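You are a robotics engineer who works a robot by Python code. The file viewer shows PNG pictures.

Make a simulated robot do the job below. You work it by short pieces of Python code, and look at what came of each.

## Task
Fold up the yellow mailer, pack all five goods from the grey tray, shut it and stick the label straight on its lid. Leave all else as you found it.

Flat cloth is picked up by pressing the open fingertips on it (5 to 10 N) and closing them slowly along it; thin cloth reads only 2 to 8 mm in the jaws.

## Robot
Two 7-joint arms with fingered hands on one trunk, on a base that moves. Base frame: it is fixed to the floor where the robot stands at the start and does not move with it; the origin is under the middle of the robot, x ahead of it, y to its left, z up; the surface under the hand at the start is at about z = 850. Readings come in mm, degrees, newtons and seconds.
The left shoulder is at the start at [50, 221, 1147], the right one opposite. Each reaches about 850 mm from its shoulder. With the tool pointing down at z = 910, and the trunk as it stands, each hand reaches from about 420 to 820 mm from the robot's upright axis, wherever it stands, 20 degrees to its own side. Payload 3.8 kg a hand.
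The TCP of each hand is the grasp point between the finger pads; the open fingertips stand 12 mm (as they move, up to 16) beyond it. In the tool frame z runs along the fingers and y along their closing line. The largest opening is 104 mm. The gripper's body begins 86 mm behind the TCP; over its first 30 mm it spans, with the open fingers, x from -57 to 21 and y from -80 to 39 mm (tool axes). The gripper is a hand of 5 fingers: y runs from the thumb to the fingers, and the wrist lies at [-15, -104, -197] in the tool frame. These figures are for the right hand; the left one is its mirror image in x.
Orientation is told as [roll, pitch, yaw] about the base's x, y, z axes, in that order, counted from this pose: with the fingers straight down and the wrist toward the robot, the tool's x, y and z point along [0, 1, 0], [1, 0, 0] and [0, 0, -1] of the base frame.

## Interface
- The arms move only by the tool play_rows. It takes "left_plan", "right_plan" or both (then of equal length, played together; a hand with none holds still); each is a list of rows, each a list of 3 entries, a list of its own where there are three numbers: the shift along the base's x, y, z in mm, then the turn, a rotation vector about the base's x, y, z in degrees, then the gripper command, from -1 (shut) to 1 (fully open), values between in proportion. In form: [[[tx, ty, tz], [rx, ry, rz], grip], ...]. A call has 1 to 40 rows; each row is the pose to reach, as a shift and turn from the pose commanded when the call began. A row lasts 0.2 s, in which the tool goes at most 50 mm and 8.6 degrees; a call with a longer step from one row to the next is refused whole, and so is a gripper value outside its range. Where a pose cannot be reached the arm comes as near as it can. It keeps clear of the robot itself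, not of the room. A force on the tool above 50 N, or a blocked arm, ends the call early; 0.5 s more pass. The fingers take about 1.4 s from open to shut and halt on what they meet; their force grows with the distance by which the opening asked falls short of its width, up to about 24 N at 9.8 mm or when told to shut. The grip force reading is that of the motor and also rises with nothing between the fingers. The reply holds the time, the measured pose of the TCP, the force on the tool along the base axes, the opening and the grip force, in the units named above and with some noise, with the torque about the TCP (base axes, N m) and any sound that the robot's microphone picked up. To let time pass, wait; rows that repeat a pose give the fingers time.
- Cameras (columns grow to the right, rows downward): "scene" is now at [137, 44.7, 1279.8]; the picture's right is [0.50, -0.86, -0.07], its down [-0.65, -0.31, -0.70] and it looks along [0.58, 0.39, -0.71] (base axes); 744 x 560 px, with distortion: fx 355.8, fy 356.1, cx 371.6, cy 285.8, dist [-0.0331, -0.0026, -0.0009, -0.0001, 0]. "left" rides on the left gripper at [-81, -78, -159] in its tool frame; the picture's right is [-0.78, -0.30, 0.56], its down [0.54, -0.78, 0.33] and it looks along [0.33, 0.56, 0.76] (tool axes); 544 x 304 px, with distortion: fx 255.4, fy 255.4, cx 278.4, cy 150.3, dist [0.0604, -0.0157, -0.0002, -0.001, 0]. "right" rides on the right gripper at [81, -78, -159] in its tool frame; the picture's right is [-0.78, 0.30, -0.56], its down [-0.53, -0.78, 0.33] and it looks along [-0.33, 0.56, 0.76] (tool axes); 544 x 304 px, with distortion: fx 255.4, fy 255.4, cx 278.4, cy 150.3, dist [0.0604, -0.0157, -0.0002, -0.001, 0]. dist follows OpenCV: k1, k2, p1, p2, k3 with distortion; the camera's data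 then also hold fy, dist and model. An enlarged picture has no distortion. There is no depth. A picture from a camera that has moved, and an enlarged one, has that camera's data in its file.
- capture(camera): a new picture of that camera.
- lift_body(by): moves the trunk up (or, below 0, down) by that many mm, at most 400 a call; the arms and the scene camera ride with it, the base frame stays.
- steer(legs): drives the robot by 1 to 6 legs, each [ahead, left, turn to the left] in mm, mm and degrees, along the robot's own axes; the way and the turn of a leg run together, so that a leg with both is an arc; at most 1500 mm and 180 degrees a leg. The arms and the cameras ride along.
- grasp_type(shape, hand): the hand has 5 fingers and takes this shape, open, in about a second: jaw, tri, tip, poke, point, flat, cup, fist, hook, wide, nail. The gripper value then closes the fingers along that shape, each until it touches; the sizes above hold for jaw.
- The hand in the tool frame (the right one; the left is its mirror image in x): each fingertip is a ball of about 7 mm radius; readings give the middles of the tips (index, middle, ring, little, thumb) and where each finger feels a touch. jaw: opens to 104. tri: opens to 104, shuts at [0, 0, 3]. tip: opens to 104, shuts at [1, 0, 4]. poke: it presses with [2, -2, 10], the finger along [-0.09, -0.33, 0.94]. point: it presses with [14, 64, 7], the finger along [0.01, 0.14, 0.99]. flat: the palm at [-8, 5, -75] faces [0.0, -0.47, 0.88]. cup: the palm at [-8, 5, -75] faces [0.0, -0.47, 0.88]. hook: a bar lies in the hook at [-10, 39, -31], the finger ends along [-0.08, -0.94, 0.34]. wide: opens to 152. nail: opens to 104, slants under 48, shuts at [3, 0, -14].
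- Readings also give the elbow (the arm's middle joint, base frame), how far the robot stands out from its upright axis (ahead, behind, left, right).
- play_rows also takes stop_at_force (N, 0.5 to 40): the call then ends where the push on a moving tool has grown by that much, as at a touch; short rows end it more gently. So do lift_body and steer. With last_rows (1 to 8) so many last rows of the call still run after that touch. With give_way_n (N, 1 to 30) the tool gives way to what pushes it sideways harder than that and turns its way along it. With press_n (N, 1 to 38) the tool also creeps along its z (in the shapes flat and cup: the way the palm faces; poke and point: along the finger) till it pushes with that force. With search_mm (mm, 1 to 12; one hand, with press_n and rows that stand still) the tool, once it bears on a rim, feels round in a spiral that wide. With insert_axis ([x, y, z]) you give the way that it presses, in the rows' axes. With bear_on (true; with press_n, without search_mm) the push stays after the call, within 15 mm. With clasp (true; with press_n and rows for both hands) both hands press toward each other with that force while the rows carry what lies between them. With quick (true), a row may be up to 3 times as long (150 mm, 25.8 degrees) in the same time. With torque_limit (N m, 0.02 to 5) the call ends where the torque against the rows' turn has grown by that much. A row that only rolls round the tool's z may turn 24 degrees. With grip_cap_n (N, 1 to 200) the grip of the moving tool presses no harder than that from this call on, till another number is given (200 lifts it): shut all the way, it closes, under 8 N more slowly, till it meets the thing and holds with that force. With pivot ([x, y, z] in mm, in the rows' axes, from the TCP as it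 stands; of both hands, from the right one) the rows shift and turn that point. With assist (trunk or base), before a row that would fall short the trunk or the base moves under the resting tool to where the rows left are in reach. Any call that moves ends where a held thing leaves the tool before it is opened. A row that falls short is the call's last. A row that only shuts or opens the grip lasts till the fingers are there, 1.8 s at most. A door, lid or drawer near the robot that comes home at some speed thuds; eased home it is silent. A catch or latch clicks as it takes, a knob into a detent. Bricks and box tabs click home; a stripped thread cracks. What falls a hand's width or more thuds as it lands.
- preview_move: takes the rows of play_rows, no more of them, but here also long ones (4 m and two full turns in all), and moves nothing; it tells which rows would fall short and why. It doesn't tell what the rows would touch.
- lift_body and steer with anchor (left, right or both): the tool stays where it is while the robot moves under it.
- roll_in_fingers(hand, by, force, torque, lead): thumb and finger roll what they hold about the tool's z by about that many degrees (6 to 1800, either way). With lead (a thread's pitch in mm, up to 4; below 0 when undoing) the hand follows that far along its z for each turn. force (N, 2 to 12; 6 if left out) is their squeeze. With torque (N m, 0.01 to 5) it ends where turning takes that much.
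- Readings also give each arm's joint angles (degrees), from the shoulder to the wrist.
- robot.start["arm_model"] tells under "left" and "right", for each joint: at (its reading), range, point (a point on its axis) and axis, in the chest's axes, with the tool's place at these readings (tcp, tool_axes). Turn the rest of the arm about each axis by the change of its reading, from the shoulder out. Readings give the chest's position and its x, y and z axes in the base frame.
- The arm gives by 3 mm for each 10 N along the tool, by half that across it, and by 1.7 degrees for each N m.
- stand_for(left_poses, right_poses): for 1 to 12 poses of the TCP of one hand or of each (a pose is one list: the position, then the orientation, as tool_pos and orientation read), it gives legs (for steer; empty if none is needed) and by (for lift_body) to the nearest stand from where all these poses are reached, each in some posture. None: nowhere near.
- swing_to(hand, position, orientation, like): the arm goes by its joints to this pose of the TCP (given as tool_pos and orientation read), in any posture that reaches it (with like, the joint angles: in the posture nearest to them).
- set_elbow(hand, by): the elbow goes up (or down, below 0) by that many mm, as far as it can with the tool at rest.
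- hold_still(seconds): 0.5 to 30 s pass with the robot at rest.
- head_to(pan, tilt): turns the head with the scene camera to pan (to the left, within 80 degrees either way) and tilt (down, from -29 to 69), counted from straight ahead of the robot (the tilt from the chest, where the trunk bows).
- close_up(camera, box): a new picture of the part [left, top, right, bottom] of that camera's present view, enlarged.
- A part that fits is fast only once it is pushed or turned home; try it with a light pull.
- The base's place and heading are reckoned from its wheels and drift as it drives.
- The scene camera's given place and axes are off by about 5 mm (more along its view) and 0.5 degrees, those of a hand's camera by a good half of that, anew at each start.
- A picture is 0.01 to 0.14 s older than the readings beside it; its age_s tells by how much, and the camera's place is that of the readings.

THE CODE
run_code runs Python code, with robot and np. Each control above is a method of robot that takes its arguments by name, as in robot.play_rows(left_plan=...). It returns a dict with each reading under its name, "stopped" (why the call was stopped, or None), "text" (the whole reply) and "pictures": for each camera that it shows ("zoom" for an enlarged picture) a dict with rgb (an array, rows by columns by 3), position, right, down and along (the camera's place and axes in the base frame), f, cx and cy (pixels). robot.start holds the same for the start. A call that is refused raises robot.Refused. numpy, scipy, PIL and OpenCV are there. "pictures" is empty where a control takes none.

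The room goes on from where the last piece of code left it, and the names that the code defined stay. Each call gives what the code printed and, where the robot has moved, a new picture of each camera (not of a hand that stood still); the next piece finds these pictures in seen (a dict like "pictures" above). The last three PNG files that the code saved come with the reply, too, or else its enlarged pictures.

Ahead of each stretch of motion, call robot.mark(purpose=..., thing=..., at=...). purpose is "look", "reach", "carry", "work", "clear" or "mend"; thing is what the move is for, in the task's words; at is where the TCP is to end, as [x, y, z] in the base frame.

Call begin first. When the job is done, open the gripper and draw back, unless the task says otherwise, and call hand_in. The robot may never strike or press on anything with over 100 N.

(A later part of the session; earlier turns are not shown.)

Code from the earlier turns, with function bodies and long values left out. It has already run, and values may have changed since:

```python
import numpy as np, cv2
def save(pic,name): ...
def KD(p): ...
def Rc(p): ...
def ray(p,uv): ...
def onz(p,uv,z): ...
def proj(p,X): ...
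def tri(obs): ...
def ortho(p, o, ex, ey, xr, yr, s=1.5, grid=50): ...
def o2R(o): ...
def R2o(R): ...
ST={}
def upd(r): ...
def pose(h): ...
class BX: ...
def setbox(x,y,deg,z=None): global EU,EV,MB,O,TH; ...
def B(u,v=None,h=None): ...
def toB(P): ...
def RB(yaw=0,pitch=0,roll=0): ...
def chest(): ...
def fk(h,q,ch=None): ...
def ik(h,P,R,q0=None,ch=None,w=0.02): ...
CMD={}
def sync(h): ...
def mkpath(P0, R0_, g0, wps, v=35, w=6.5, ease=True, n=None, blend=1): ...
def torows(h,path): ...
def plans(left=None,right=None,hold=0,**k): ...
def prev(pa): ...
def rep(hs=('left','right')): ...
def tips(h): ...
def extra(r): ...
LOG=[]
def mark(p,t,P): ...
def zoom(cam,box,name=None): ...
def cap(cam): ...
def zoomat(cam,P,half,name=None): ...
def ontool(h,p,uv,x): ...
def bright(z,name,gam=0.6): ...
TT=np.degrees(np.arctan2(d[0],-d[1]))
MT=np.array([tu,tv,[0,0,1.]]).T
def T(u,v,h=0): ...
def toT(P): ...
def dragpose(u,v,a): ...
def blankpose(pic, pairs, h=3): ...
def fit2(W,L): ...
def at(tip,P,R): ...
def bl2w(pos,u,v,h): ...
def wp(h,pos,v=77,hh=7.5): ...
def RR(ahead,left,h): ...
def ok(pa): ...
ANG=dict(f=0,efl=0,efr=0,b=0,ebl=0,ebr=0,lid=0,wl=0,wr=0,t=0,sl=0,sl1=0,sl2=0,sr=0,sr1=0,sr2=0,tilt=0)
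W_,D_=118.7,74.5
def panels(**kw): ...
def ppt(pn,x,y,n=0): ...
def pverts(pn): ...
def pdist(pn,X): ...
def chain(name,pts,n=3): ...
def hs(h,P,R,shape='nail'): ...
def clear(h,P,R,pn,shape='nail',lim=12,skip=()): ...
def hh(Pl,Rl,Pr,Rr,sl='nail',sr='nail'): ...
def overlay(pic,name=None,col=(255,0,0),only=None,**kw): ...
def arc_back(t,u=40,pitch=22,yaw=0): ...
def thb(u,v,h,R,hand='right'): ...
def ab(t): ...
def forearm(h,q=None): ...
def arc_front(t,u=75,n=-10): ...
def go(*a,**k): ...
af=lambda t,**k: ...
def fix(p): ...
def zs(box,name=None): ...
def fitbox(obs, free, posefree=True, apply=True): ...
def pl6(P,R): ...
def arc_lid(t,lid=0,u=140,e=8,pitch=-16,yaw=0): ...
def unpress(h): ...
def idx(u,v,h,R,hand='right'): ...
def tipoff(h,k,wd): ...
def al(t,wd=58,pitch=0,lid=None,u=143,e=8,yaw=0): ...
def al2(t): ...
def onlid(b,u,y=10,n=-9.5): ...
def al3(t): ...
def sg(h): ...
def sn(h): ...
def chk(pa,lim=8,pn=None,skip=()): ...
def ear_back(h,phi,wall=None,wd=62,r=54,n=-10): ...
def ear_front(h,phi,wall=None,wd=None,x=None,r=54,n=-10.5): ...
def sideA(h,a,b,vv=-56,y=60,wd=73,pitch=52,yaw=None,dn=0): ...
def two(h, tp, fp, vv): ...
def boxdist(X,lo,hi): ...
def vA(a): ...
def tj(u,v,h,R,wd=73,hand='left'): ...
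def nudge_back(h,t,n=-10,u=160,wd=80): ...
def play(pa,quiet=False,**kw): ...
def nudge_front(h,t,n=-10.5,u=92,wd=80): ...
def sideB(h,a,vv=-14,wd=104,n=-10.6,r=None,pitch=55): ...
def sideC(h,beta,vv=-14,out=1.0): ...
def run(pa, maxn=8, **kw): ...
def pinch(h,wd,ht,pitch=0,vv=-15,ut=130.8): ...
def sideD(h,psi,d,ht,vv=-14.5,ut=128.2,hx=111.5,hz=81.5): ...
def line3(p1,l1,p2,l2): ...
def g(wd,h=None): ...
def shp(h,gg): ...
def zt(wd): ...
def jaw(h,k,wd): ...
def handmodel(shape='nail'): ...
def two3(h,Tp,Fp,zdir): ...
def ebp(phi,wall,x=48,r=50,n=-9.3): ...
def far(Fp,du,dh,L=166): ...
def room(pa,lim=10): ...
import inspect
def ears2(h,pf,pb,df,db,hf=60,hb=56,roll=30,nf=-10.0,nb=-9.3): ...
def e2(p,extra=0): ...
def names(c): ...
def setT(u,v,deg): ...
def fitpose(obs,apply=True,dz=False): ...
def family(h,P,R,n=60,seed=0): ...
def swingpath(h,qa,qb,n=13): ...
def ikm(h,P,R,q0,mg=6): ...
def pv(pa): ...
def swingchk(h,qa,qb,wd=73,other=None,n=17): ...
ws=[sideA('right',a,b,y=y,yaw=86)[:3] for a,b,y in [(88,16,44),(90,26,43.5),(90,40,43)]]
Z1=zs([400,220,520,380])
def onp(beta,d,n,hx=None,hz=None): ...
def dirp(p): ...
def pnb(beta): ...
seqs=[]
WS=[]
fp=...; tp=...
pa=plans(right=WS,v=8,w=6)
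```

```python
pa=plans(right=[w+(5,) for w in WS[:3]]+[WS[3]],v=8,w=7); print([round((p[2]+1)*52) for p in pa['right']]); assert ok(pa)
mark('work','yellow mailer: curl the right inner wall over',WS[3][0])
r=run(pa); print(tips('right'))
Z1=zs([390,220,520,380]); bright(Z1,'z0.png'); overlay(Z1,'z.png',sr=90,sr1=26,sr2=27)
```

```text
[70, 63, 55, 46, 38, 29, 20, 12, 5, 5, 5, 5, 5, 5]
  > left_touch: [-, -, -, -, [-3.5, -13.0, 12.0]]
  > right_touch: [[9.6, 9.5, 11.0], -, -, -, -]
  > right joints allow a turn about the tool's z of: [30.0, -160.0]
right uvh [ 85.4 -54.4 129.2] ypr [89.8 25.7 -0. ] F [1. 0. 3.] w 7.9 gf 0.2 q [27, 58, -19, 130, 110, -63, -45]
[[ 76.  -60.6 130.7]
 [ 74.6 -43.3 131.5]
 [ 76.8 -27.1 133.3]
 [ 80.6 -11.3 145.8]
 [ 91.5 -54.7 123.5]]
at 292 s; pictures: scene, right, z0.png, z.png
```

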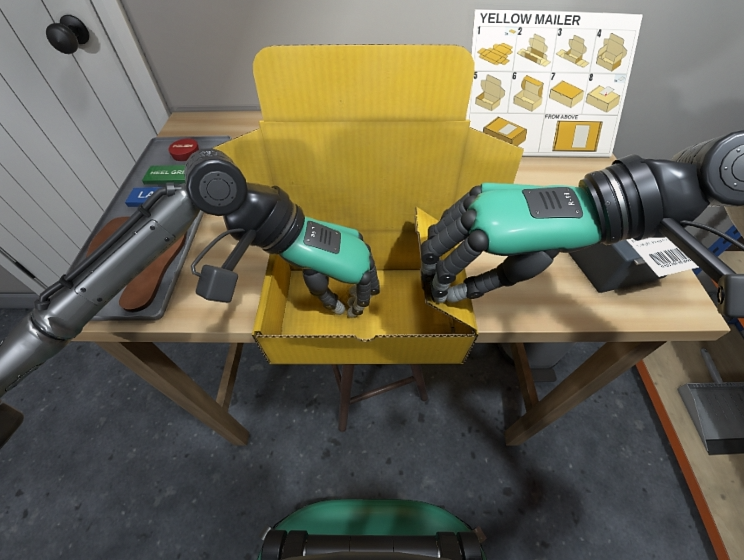

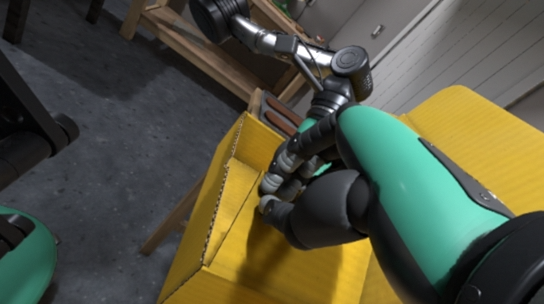

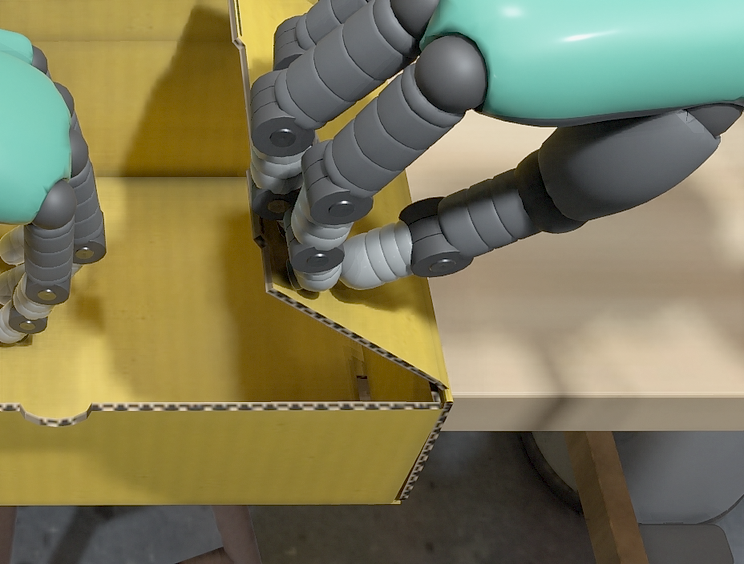

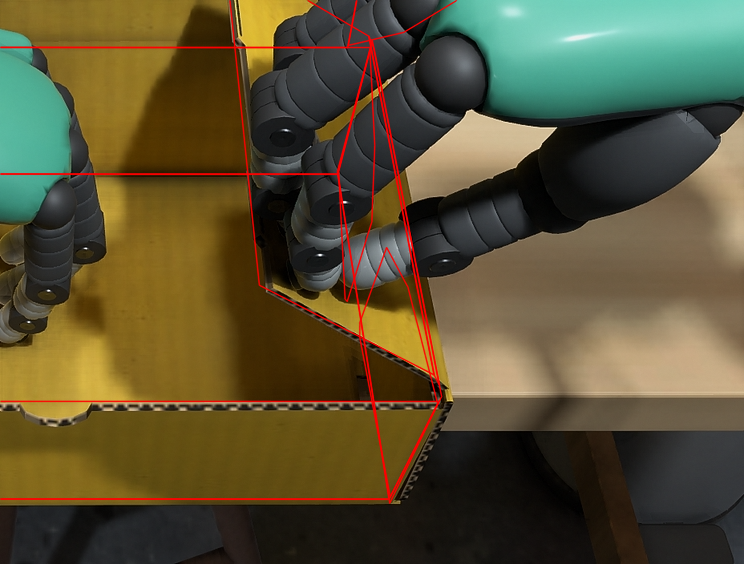

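```python
pa=plans(right=[WS[4]+(5,),WS[5]+(6,),WS[6]+(7,),WS[7]+(6,)],v=7,w=6); print([round((p[2]+1)*52) for p in pa['right']]); assert ok(pa)
mark('work','yellow mailer: fold the right inner wall over',WS[7][0])
r=run(pa); print(tips('right'))
Z1=zs([380,220,520,380]); overlay(Z1,'z.png',sr=90,sr1=42,sr2=53)
pl=zoom('left',[90,0,330,140]); bright(pl,'l.png',0.5)
```

```text
[8, 16, 25, 34, 43, 50, 57, 63, 69, 69, 69, 68, 66, 65]
  > left_touch: [-, -, -, -, [-2.0, -13.7, 11.8]]
  > right_touch: [[7.0, 39.2, 10.2], -, -, -, [0.2, -33.8, 5.8]]
  > right joints allow a turn about the tool's z of: [60.0, -150.0]
right uvh [ 95.9 -30.1  74.5] ypr [89.9 27.7 -0.3] F [ 2.6 -0.8  0.3] w 64.8 gf 4.6 q [22, 55, -21, 122, 110, -63, -57]
[[ 59.1 -36.1  89.5]
 [ 56.6 -19.   91.3]
 [ 63.1  -2.5  90.9]
 [ 67.   13.1 103.1]
 [129.  -30.5  53.8]]
at 295 s; pictures: scene, right, z.png, l.png
```

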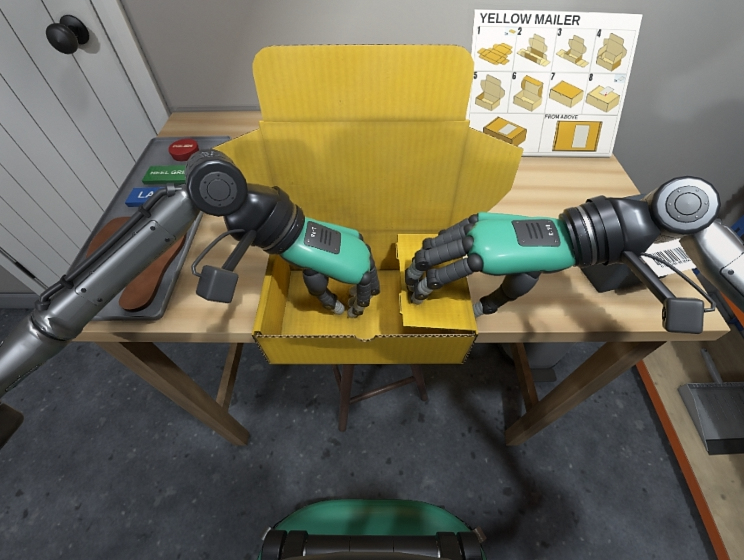

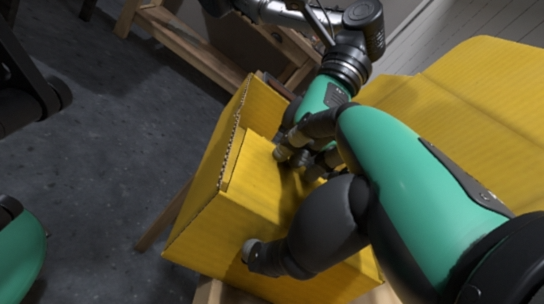

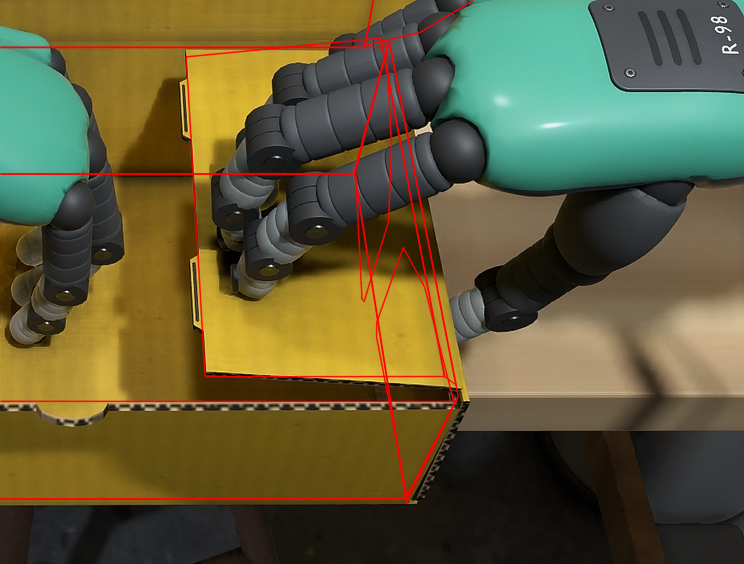

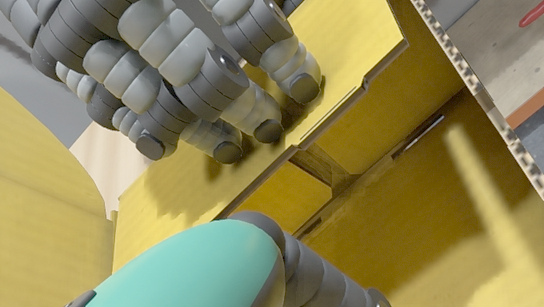

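```python
Lr=[two('right',(128.8,47),tuple(onp(-19,55.5,8.8)),-30)[:3],two('right',(128.8,39),tuple(onp(-33,54.5,8.8)),-30)[:3],
    sideD('right',46,54,32,vv=-30,ut=128.8,hx=113,hz=82),sideD('right',58,54,29,vv=-30,ut=128.8,hx=113.3,hz=81)]
for w in Lr: print(toB(w[0]).round(1),round((w[2]+1)*52,1),hh(*pose('left'),w[0],w[1],4,(w[2]+1)*52)[0])
pa=plans(right=Lr,v=5,w=5); print(len(pa['right'])); assert ok(pa)
mark('work','yellow mailer: fold the right inner wall down',Lr[-1][0])
r=run(pa); print(tips('right'))
Z1=zs([400,250,500,380]); bright(Z1,'z.png')
pl=zoom('left',[90,0,330,140]); bright(pl,'l.png',0.5)
```

```text
[ 94.5 -30.   62.9] 59.9 33
[ 96.5 -30.   52.2] 54.1 35
[ 99.4 -30.   43.2] 47.2 40
[103.2 -30.   37. ] 37.8 45
9
  > left_touch: [-, -, -, -, [-3.3, -13.1, 11.9]]
  > right_touch: [[6.5, 23.3, 6.4], -, -, -, [0.3, -20.5, 3.5]]
  > right joints allow a turn about the tool's z of: [60.0, -160.0]
right uvh [103.6 -29.4  37.6] ypr [89.8 11.9 -0.1] F [ 0.6 -0.4  2. ] w 42.9 gf 7.0 q [30, 55, -31, 123, 94, -68, -46]
[[ 76.5 -35.7  39.8]
 [ 73.4 -18.2  39.7]
 [ 77.6  -2.4  43.8]
 [ 79.4  14.9  55.6]
 [129.6 -29.7  29.4]]
at 298 s; pictures: scene, right, z.png, l.png
```

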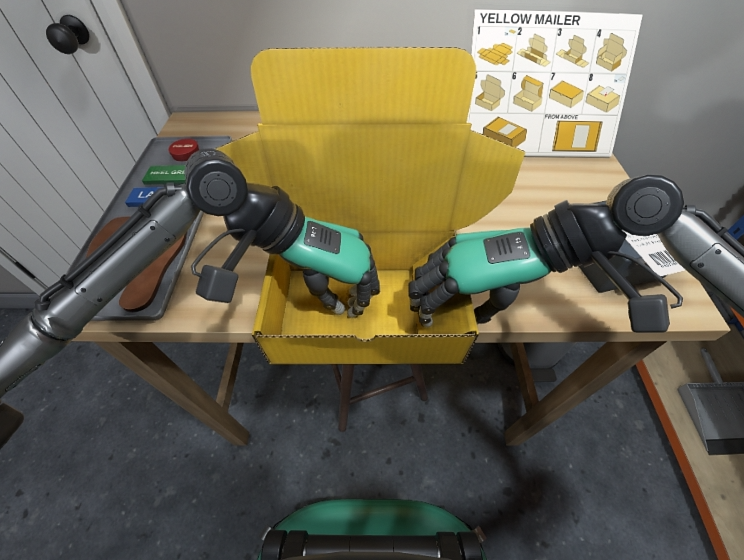

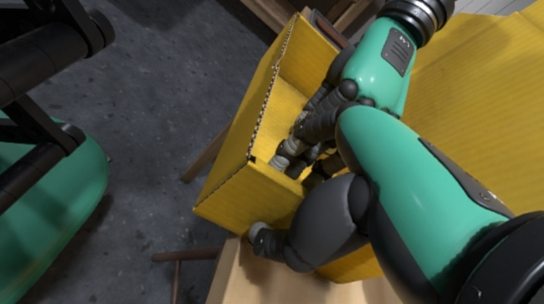

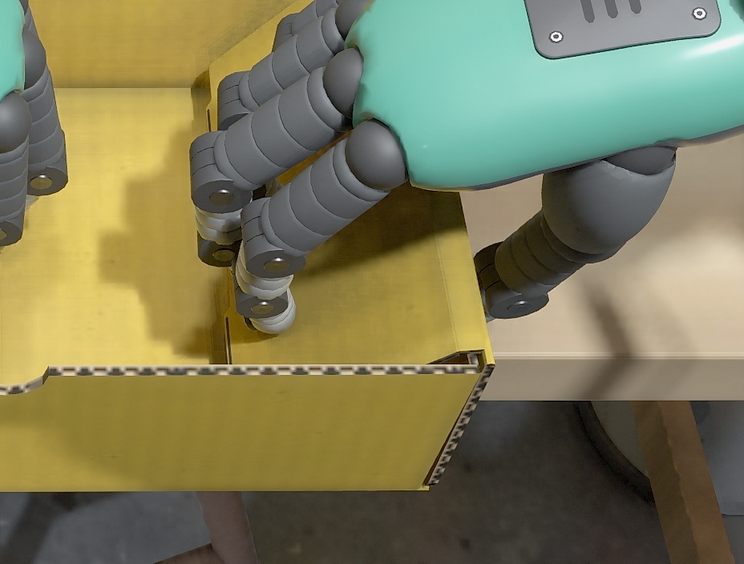

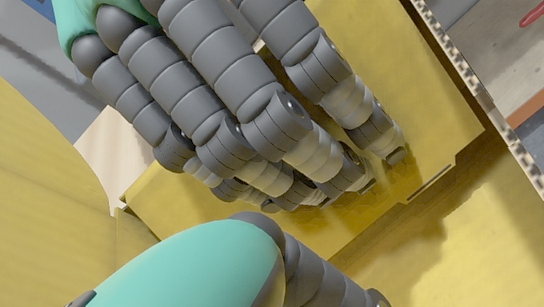

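```python
Lr=[sideD('right',70,54,28,vv=-30,ut=128.8,hx=113.8,hz=80),sideD('right',81,54,28,vv=-30,ut=128.8,hx=114,hz=79.2),sideD('right',91,54,27,vv=-30,ut=128.6,hx=114,hz=78.5)]
Lr.append((Lr[-1][0],Lr[-1][1],g(1.0)))
pa=plans(right=Lr,v=4,w=4,hold=2); print(len(pa['right'])); assert ok(pa)
mark('work','yellow mailer: press the right inner wall home',Lr[-1][0])
r=run(pa); print(tips('right'))
Z1=zs([400,250,500,380]); bright(Z1,'z.png')
pl=zoom('left',[120,20,330,140]); bright(pl,'l.png',0.5)
```

```text
9
  > left_mean force: [0.97, 2.41, 17.04]
  > left_touch: [-, -, -, -, [-2.5, -12.8, 12.1]]
  > right_mean force: [-2.3, 4.2, 6.58]
  > right_touch: [[6.8, 13.5, 4.8], [-11.8, 15.0, 5.6], [-27.6, 12.1, 1.4], -, [0.1, -9.8, 1.2]]
  > right joints allow a turn about the tool's z of: [100.0, -170.0]
right uvh [115.5 -28.   31.4] ypr [89.8 -6.3 -0.5] F [-3.  -1.2  7.6] w 22.9 gf 23.7 q [43, 50, -41, 124, 81, -83, -33]
[[ 98.8 -34.7  26.1]
 [ 96.8 -17.6  26.5]
 [ 97.6   0.9  30.4]
 [ 97.6  14.4  41.9]
 [131.5 -28.9  31.4]]
at 302 s; pictures: scene, right, z.png, l.png
```

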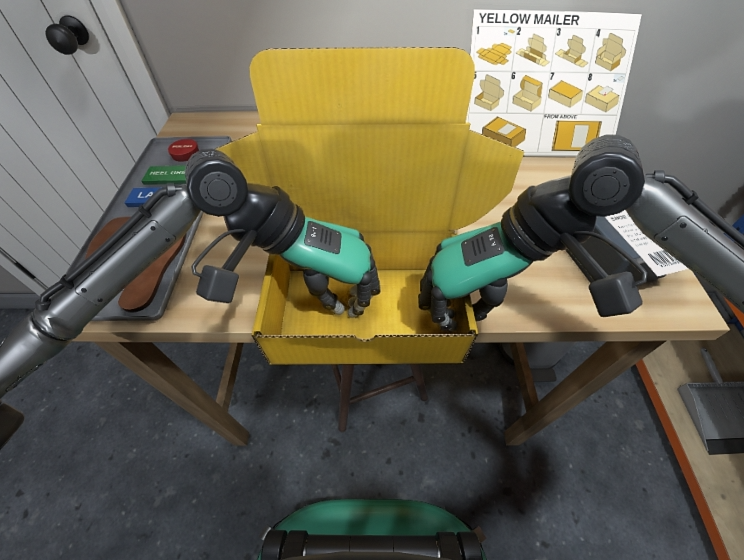

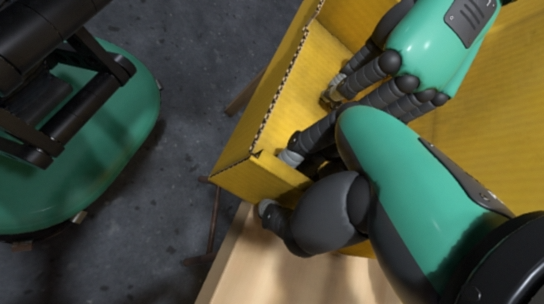

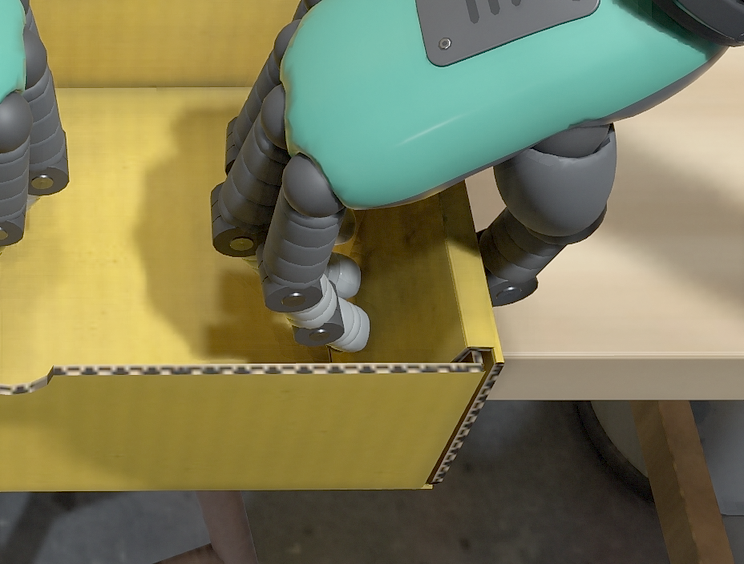

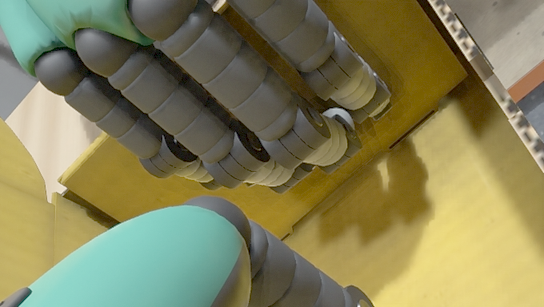

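```python
print(ST['right_wrist_torque'],MB.T@np.array(ST['right_wrist_torque']),ST['right_fingertips'])
pl=zoom('left',[250,40,320,90]); bright(pl,'l.png',0.45)
Z1=zs([440,305,490,350]); bright(Z1,'z.png')
pr=zoom('right',[200,120,320,230]); bright(pr,'r.png',0.55)
```

```text
[0.24, 0.08, 0.01] [-0.   0.3  0. ] [[6.8, 17.1, 3.4], [-10.3, 19.1, 2.9], [-28.8, 18.0, -0.7], [-42.4, 16.8, -12.0], [0.9, -15.9, 1.7]]
at 302 s; pictures: l.png, z.png, r.png
```

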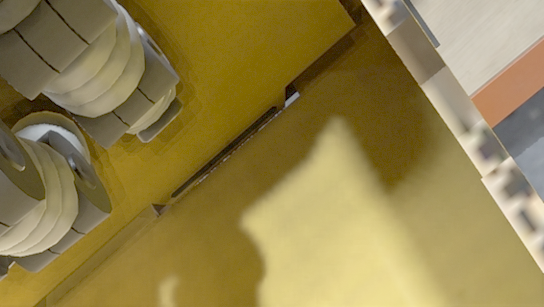

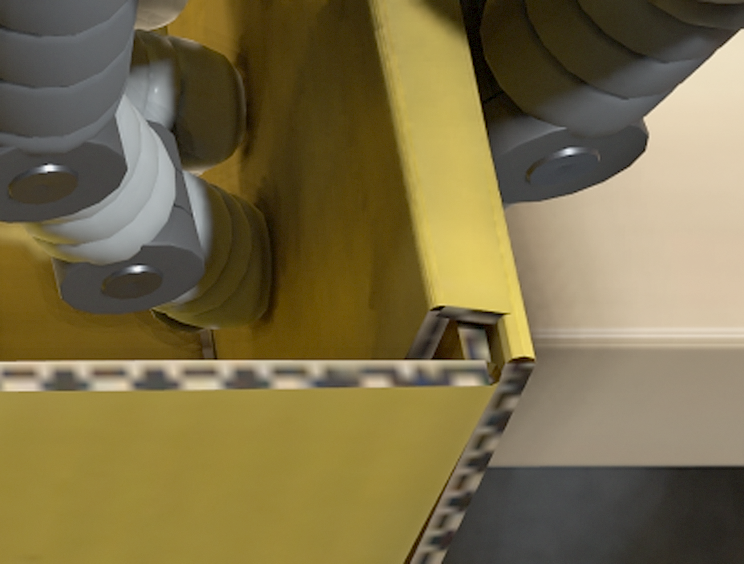

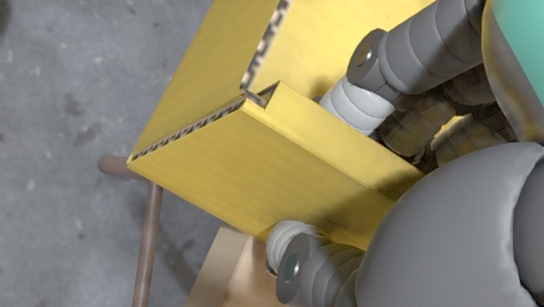

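```python
from PIL import Image, ImageDraw
def dots(pic,name,sets,gam=0.5):
    im=Image.fromarray((255*(pic['rgb']/255.)**gam).astype(np.uint8)); d=ImageDraw.Draw(im)
    for col,pts in sets:
        uv=[tuple(np.ravel(proj(pic,B(*p)))[:2]) for p in pts]
        d.line(uv,fill=col,width=1)
    im.save(name)
def innerp(psi,hx=116,hz=79):
    t=np.radians(psi); f=lambda d,v:(hx-d*np.cos(t)-1.1*np.sin(t),v,hz-d*np.sin(t)+1.1*np.cos(t))
    return [f(0,-72),f(72.5,-68.5),f(72.5,-54),f(75.5,-52),f(75.5,-27),f(72.5,-25),f(72.5,25),f(75.5,27),f(75.5,52),f(72.5,54),f(72.5,68.5),f(0,72)]
slot=[(112.5,-55,2.3),(117,-55,2.3),(117,-24,2.3),(112.5,-24,2.3),(112.5,-55,2.3)]
pl=zoom('left',[150,10,330,130])
dots(pl,'l.png',[((255,0,0),innerp(75)),((0,0,255),innerp(85)),((0,160,0),slot),((255,0,255),[(-118,-74.5,2.3),(118,-74.5,2.3),(118,-74.5,77),(0,-74.5,77)])])
Z1=zs([400,250,500,380]); dots(Z1,'z.png',[((255,0,0),innerp(75)),((0,0,255),innerp(85)),((0,160,0),slot),((255,0,255),[(0,-76.7,0),(118.7,-76.7,0),(118.7,-76.7,77),(0,-76.7,77)])])
```

```text
at 302 s; pictures: l.png, z.png
```

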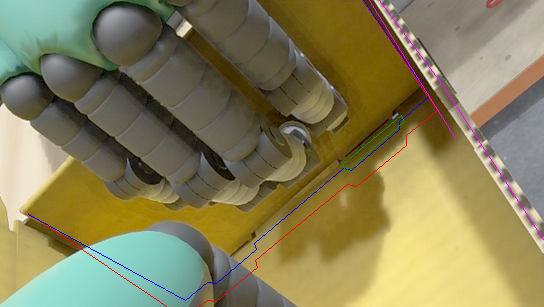

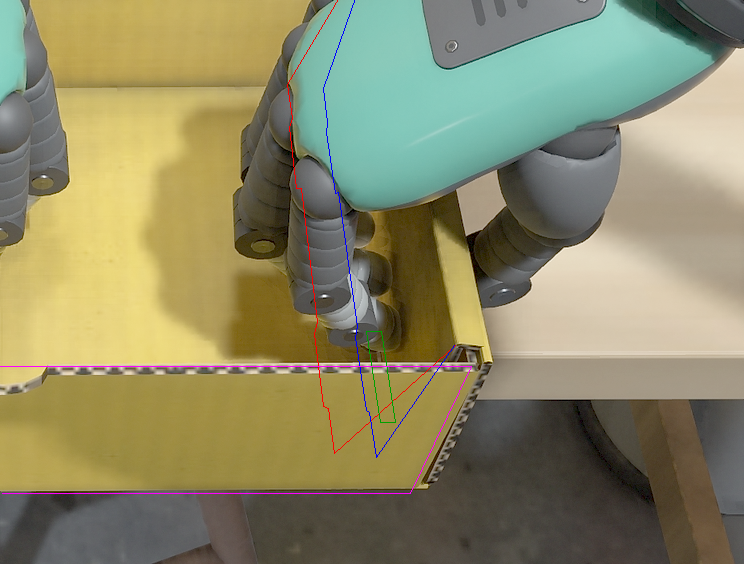

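```python
P_,R_=CMD['right']
pa=plans(right=[(P_+np.array([0,0,-6.]),R_,g(1.0))],v=2.0,w=4,hold=2); assert ok(pa)
mark('work','yellow mailer: press the right inner wall down into its slots',pa['right'][-1][0])
r=run(pa); print(r.get('heard'),tips('right'),ST['right_wrist_torque'])
pl=zoom('left',[200,30,320,110]); bright(pl,'l.png',0.45)
Z1=zs([440,305,490,350]); bright(Z1,'z.png')
```

```text
> left_mean force: [0.85, 1.4, 17.44]
  > left_touch: [-, -, -, -, [-2.9, -14.1, 12.2]]
  > right_mean force: [1.97, -5.55, 16.24]
  > right_touch: [[7.0, 3.9, 3.3], [-11.2, 5.3, 2.2], -, -, [-0.3, -5.3, 1.4]]
  > right joints allow a turn about the tool's z of: [100.0, -170.0]
right uvh [119.1 -28.9  28.7] ypr [89.5 -6.9 -0.5] F [ 6.8 -0.4 16.3] w 11.6 gf 23.5 q [43, 50, -41, 124, 80, -83, -33]
None [[110.4 -35.9  24.4]
 [109.3 -18.5  27.2]
 [107.3  -0.8  28.3]
 [106.2  14.1  40.3]
 [129.  -29.3  29.2]] [0.01, 0.01, -0.04]
at 303 s; pictures: scene, right, l.png, z.png
```

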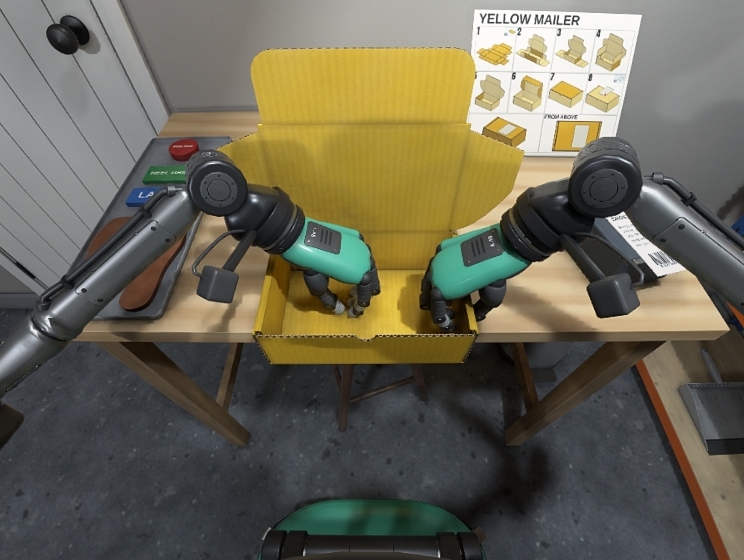

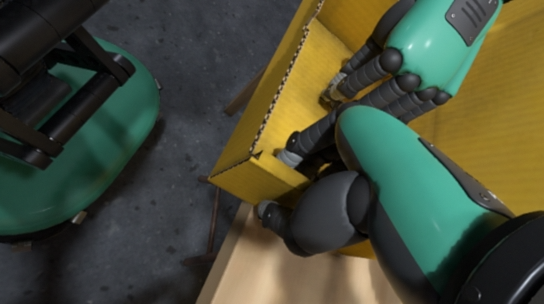

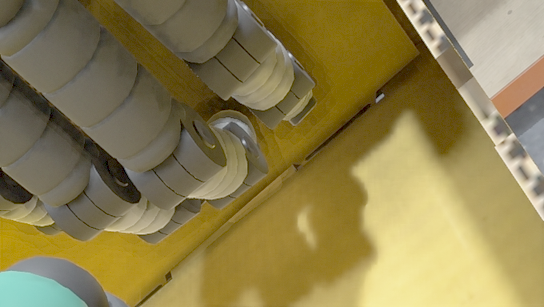

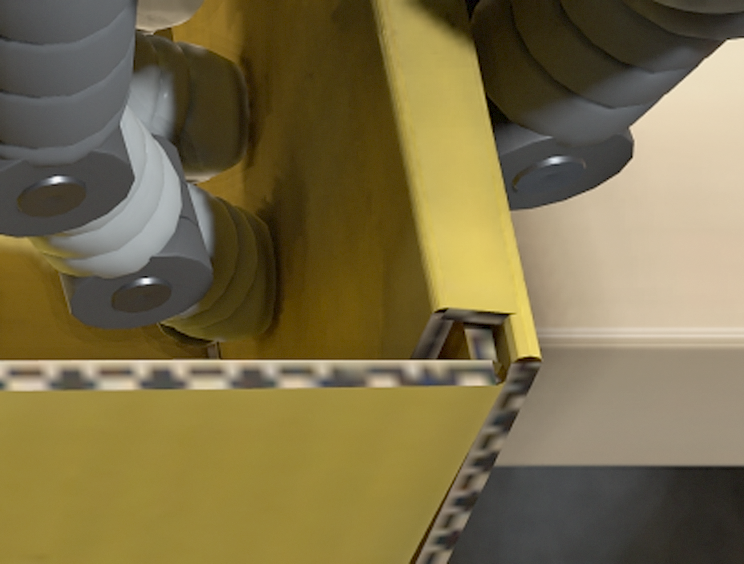

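```python
print([ (i,l.get('heard')) for i,l in enumerate(LOG[-12:]) if isinstance(l,dict) and l.get('heard')], type(LOG[-1]))
P_,R_=CMD['right']
pa=plans(right=[(P_+MB@np.array([2.5,0,-5.]),R_,g(1.0))],v=2.0,w=4,hold=2); assert ok(pa)
r=run(pa); print(r.get('heard'),tips('right'),ST['right_wrist_torque'])
pl=zoom('left',[200,30,320,110]); bright(pl,'l.png',0.45)
Z1=zs([440,305,490,350]); bright(Z1,'z.png')
```

```text
[] <class 'dict'>
  > left_mean force: [1.73, 2.51, 16.87]
  > left_touch: [-, -, -, -, [-3.0, -13.5, 12.8]]
  > right_mean force: [0.26, -4.06, 19.96]
  > right_touch: [[7.2, 5.5, 3.1], [-10.5, 4.8, 2.2], [-28.4, 4.4, 1.3], -, [-0.4, -4.7, 0.2]]
  > right joints allow a turn about the tool's z of: [100.0, -170.0]
  > heard: click, click
right uvh [119.8 -28.8  26.1] ypr [89.5 -6.8 -0.4] F [ 3.6 -0.8 19.4] w 11.4 gf 23.5 q [43, 50, -41, 124, 80, -82, -33]
click, click [[111.1 -35.8  21.8]
 [110.1 -17.8  23.7]
 [109.   -1.5  25.9]
 [106.9  14.2  37.6]
 [129.7 -29.2  26.6]] [0.02, 0.0, -0.07]
at 305 s; pictures: scene, right, l.png, z.png
```

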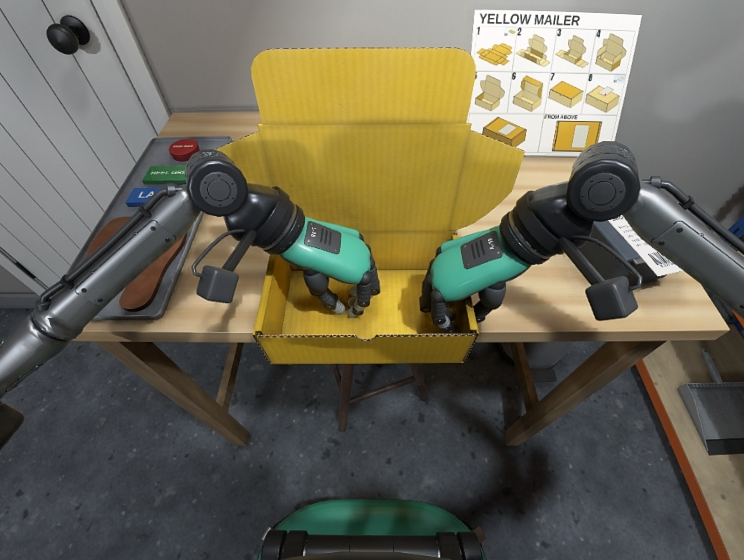

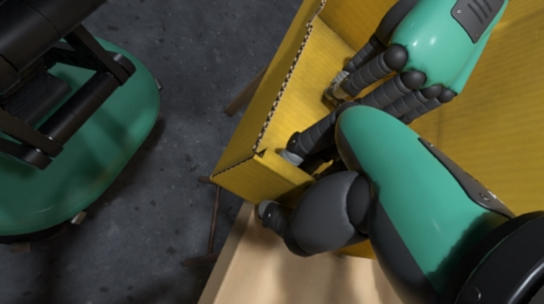

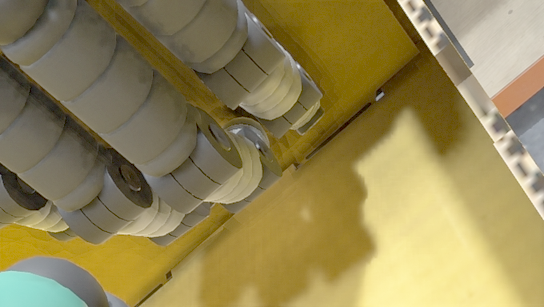

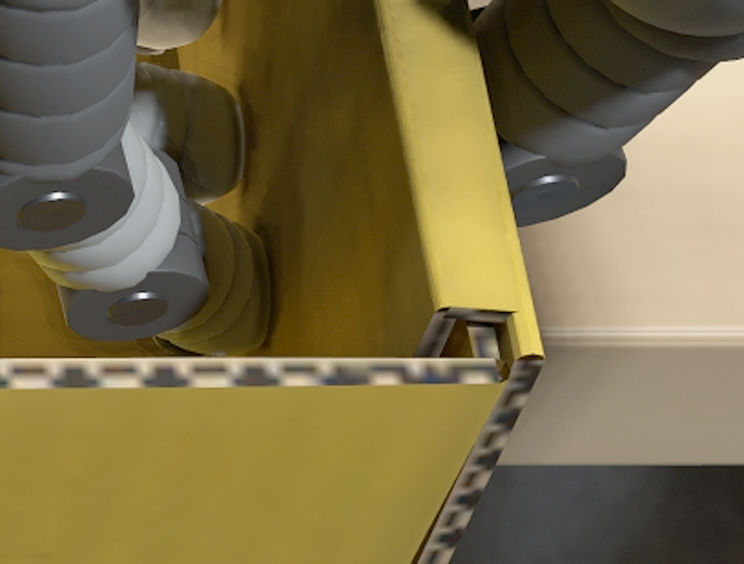

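```python
ANG.update(sr=90,sr1=90,sr2=90,efr=90,ebr=90,f=90,b=90,lid=-8)
z=zs([30,125,250,330]); bright(z,'z.png',0.7)
z=zs([110,130,230,220]); bright(z,'z1.png',0.7)
z=zs([55,200,200,325]); bright(z,'z2.png',0.7)
```

```text
at 305 s; pictures: z.png, z1.png, z2.png
```

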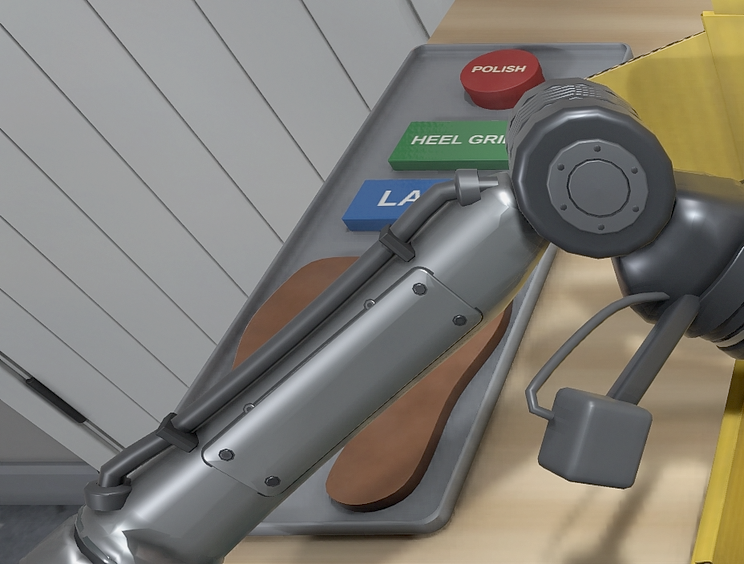

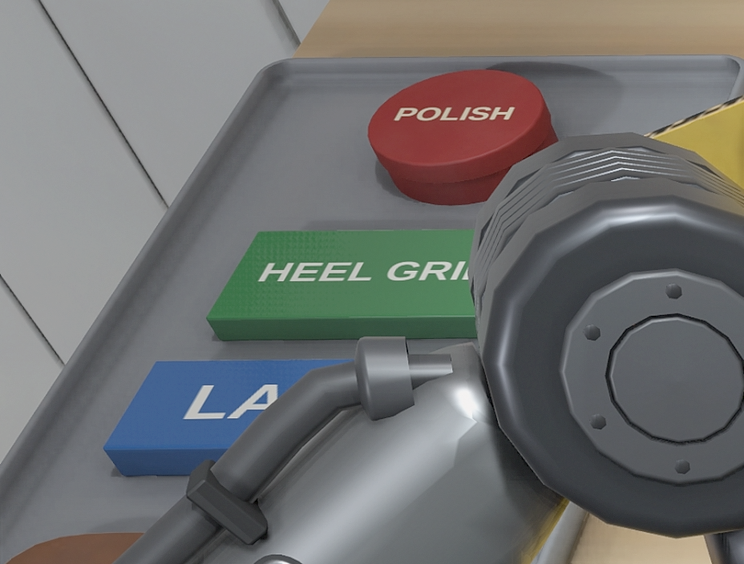

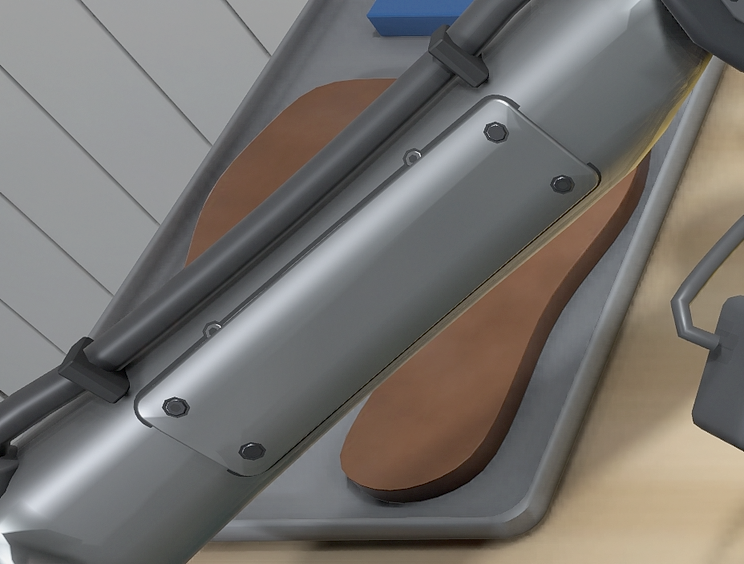

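```python
print(robot.start['pictures'].keys())
pics={k:v for k,v in globals().items() if isinstance(v,dict) and 'rgb' in v and 'position' in v}
for k,v in pics.items(): print(k,v['rgb'].shape,np.round(toT(np.array(v['position']))),round(v['f']),np.round(np.ravel(proj(v,T(-385,200,10)))[:2]))
p0=robot.start['pictures']['scene']; print(np.ravel(proj(p0,T(-385,200,10))))
bright(p0,'s0.png',0.8)
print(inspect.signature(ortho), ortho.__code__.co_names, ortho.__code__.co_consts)
```

```text
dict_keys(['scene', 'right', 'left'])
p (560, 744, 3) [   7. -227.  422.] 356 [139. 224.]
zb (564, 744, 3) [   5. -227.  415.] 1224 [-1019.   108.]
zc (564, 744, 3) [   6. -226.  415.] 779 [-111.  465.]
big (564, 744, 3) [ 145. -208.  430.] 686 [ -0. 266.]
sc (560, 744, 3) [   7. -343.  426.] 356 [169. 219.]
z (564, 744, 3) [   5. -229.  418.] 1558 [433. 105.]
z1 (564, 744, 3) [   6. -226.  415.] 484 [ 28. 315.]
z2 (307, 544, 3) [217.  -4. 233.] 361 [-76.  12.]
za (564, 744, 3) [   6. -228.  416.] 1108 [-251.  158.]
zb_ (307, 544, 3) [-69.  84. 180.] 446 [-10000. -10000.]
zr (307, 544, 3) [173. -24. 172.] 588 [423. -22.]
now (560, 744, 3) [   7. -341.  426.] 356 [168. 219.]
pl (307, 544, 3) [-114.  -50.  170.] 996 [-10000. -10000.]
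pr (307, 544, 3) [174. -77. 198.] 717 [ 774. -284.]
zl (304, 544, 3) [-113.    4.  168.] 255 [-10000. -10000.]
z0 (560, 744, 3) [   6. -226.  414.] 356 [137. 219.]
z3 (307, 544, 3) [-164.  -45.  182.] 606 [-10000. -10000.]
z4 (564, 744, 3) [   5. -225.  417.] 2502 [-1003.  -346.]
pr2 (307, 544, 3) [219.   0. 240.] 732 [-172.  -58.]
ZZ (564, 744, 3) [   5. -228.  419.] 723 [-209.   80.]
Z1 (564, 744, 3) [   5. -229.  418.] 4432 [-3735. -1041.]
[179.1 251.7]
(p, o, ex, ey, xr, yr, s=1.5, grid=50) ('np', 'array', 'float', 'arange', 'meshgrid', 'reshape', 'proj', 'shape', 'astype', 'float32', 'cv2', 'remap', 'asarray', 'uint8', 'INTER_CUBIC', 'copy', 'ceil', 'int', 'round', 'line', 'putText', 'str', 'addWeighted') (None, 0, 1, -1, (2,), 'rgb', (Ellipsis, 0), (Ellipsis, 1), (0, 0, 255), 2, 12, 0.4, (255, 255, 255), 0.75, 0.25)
at 305 s; pictures: s0.png
```

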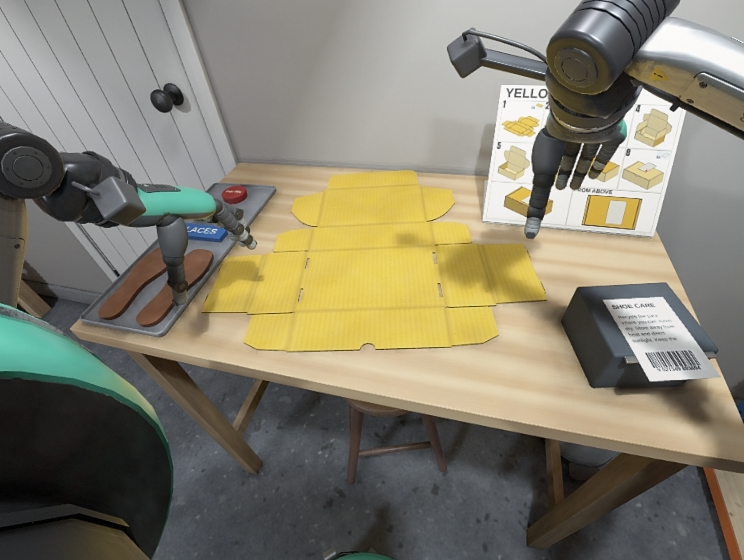

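```python
def rect(pic,h,ur=(-490,-270),vr=(0,490),s=1.6):
    im=ortho(pic,T(0,0,h),MT[:,0],MT[:,1],ur,vr,s=s,grid=50)
    return im
ims=[rect(pics[k],12) for k in ('z0','sc','now','p')]
print([np.shape(i) for i in ims])
save(np.hstack([np.asarray(i) for i in ims]),'o.png')
```

```text
[(784, 352, 3), (784, 352, 3), (784, 352, 3), (784, 352, 3)]
at 305 s; pictures: o.png
```

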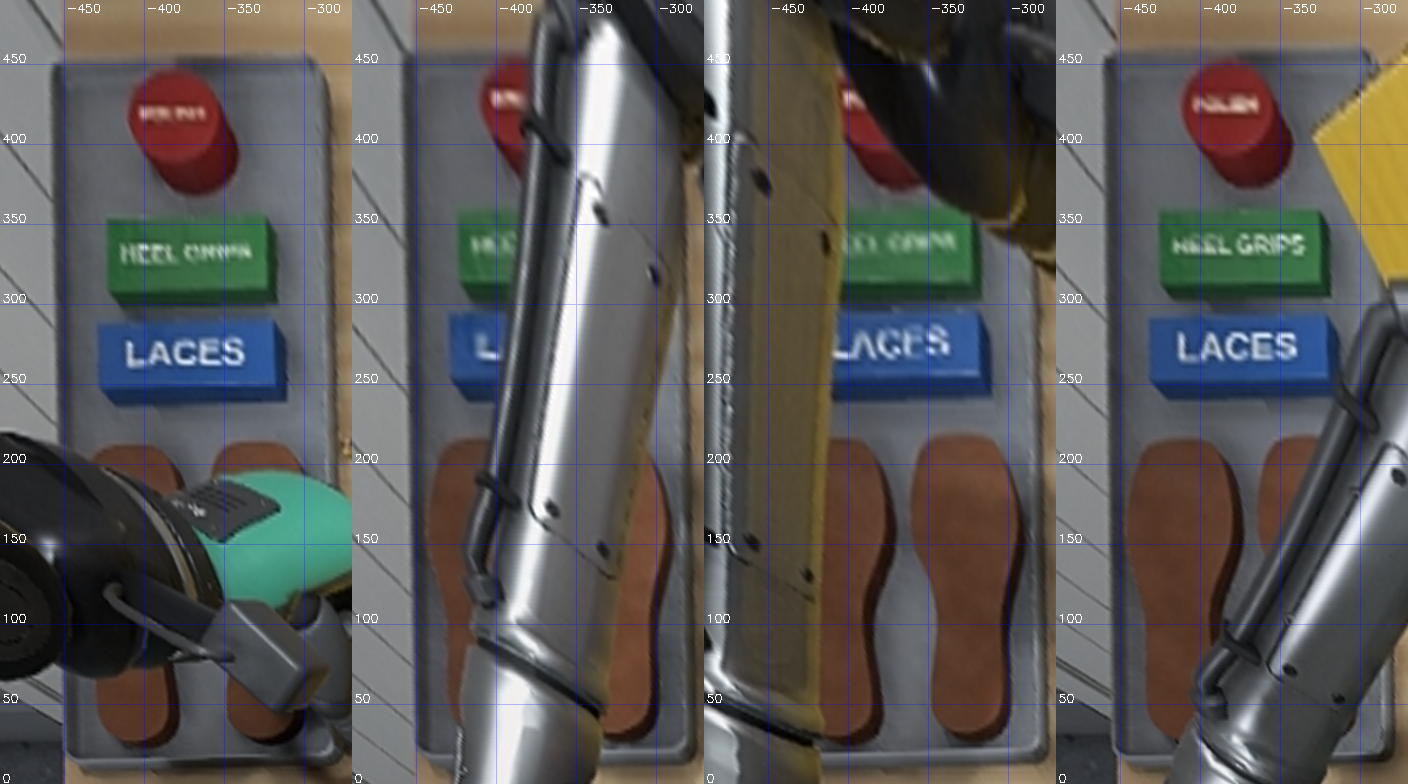

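```python
def RT(yaw=0,pitch=0,roll=0): return RB(yaw+TT-TH,pitch,roll)
ql=np.array(ST['left_joint angles'])
def best(h,P,R,q0):
    q,e1,e2_=ikm(h,P,R,q0,mg=3); return q.round().tolist(),round(e1,1),round(e2_,1)
for nm,P_,R_ in [('insR -90',T(-329,105,14),RT(-90)),('insL -90',T(-410,105,14),RT(-90)),('insR +90',T(-329,125,14),RT(90)),('insL +90',T(-410,125,14),RT(90)),
                 ('blue',T(-365,266,14),RT(0)),('green',T(-365,330,14),RT(0)),('tin',T(-370,405,18),RT(0)),('tin y27',T(-370,405,18),RT(27)),('tin y27 p12',T(-370,405,20),RT(27,12)),('place',T(0,150,14),RT(0))]:
    print(nm,best('left',P_,R_,ql),best('left',P_,R_,np.array([50,30,-40,70,40,-70,30.])))
r=robot.stand_for(left_poses=[[*map(float,P_),*map(float,R2o(R_))] for P_,R_ in [(T(-329,105,14),RT(-90)),(T(-410,105,14),RT(-90)),(T(-365,266,14),RT(0)),(T(-365,330,14),RT(0)),(T(-370,405,18),RT(20)),(T(0,150,14),RT(0))]])
print(r['text'])
print(W_, toT(np.array(ST['chest position'])))
```

```text
insR -90 ([40.0, 56.0, -22.0, 84.0, 97.0, -94.0, -78.0], np.float64(0.0), np.float64(0.0)) ([36.0, 48.0, -11.0, 84.0, 88.0, -101.0, -78.0], np.float64(0.0), np.float64(0.0))
insL -90 ([44.0, 58.0, -22.0, 71.0, 97.0, -100.0, -90.0], np.float64(0.0), np.float64(0.0)) ([40.0, 51.0, -10.0, 71.0, 87.0, -106.0, -90.0], np.float64(0.0), np.float64(0.0))
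insR +90 ([78.0, 55.0, -80.0, 102.0, 51.0, -112.0, 131.0], np.float64(0.0), np.float64(0.0)) ([78.0, 55.0, -80.0, 102.0, 51.0, -112.0, 131.0], np.float64(0.0), np.float64(0.0))
insL +90 ([55.0, 59.0, -50.0, 99.0, 36.0, -112.0, 114.0], np.float64(0.0), np.float64(0.0)) ([55.0, 59.0, -50.0, 99.0, 36.0, -112.0, 114.0], np.float64(0.0), np.float64(0.0))
blue ([48.0, 45.0, -27.0, 79.0, 46.0, -67.0, 11.0], np.float64(0.0), np.float64(0.0)) ([50.0, 48.0, -31.0, 79.0, 49.0, -65.0, 12.0], np.float64(0.0), np.float64(0.0))
green ([64.0, 36.0, -36.0, 55.0, 48.0, -61.0, 3.0], np.float64(0.0), np.float64(0.0)) ([64.0, 36.0, -35.0, 55.0, 47.0, -62.0, 3.0], np.float64(0.0), np.float64(0.0))
tin ([85.0, 19.0, -47.0, 11.0, 59.0, -45.0, -14.0], np.float64(12.6), np.float64(4.3)) ([85.0, 19.0, -40.0, 11.0, 52.0, -45.0, -15.0], np.float64(12.6), np.float64(4.3))
tin y27 ([86.0, 15.0, -56.0, 11.0, 41.0, -47.0, 28.0], np.float64(9.6), np.float64(3.2)) ([86.0, 15.0, -48.0, 11.0, 34.0, -48.0, 27.0], np.float64(9.6), np.float64(3.2))
tin y27 p12 ([75.0, 23.0, -46.0, 35.0, 21.0, -49.0, 41.0], np.float64(0.0), np.float64(0.0)) ([74.0, 23.0, -45.0, 35.0, 20.0, -49.0, 40.0], np.float64(0.0), np.float64(0.0))
place ([43.0, 12.0, -46.0, 105.0, 7.0, -95.0, 47.0], np.float64(0.0), np.float64(0.0)) ([50.0, 17.0, -54.0, 105.0, 15.0, -94.0, 55.0], np.float64(0.0), np.float64(0.0))
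legs: [[150.0, 0.0, 0.0]]
by: 0.0
118.7 [   7.  -358.1  304.2]
at 305 s; pictures: scene
```

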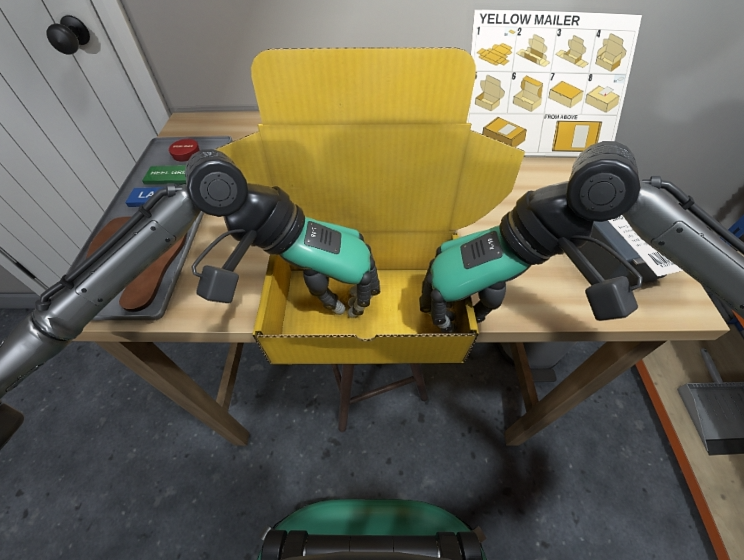

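```python
p=cap('scene'); print('door foot',toT(onz(p,(20,305),0)).round())
ZZ=zs([240,220,520,400]); overlay(ZZ,'z.png')
Rtow=RB(-90,0,15); print((MB.T@Rtow).round(2).tolist())
for v_ in (15,20,25,28): print(v_,clear('left',B(-10,v_,19),Rtow,panels(),shape=4,lim=14))
Pr_,Rr_=pose('right'); Pl_,Rl_=pose('left')
pathR=[(Pr_+np.array([0,0,1.]),Rr_,g(9),4),(B(118.5,-28,30),RB(90,-3,0),g(36),3),(B(118.5,-28,104),RB(90,0,0),g(36),24),(B(215,-10,175),RB(75,0,12),g(36),24)]
paR=plans(right=pathR,v=20,w=8)['right']; print(len(paR),[ (round(toB(q[0])[2]),round((q[2]+1)*52)) for q in paR])
```

```text
door foot [-1553.   588.  -850.]
[[-0.0, 1.0, -0.0], [0.97, 0.0, 0.26], [0.26, 0.0, -0.97]]
15 {('ttip', 'base'): 6.6, ('itip', 'base'): 4.6}
20 {('ttip', 'base'): 6.6, ('itip', 'base'): 4.6, ('itip', 'b'): 10.1, ('fin', 'b'): 13.0}
25 {('ttip', 'base'): 6.6, ('itip', 'base'): 4.6, ('itip', 'b'): 5.1, ('fin', 'b'): 8.0, ('fin', 'lid'): 10.7}
28 {('ttip', 'base'): 6.6, ('itip', 'base'): 4.6, ('itip', 'b'): 2.1, ('fin', 'b'): 5.0, ('fin', 'lid'): 7.7}
14 [(18, 2), (22, 5), (26, 8), (28, 20), (33, 36), (56, 36), (80, 36), (103, 36), (117, 36), (131, 36), (144, 36), (158, 36), (171, 36), (175, 36)]
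at 305 s; pictures: z.png
```

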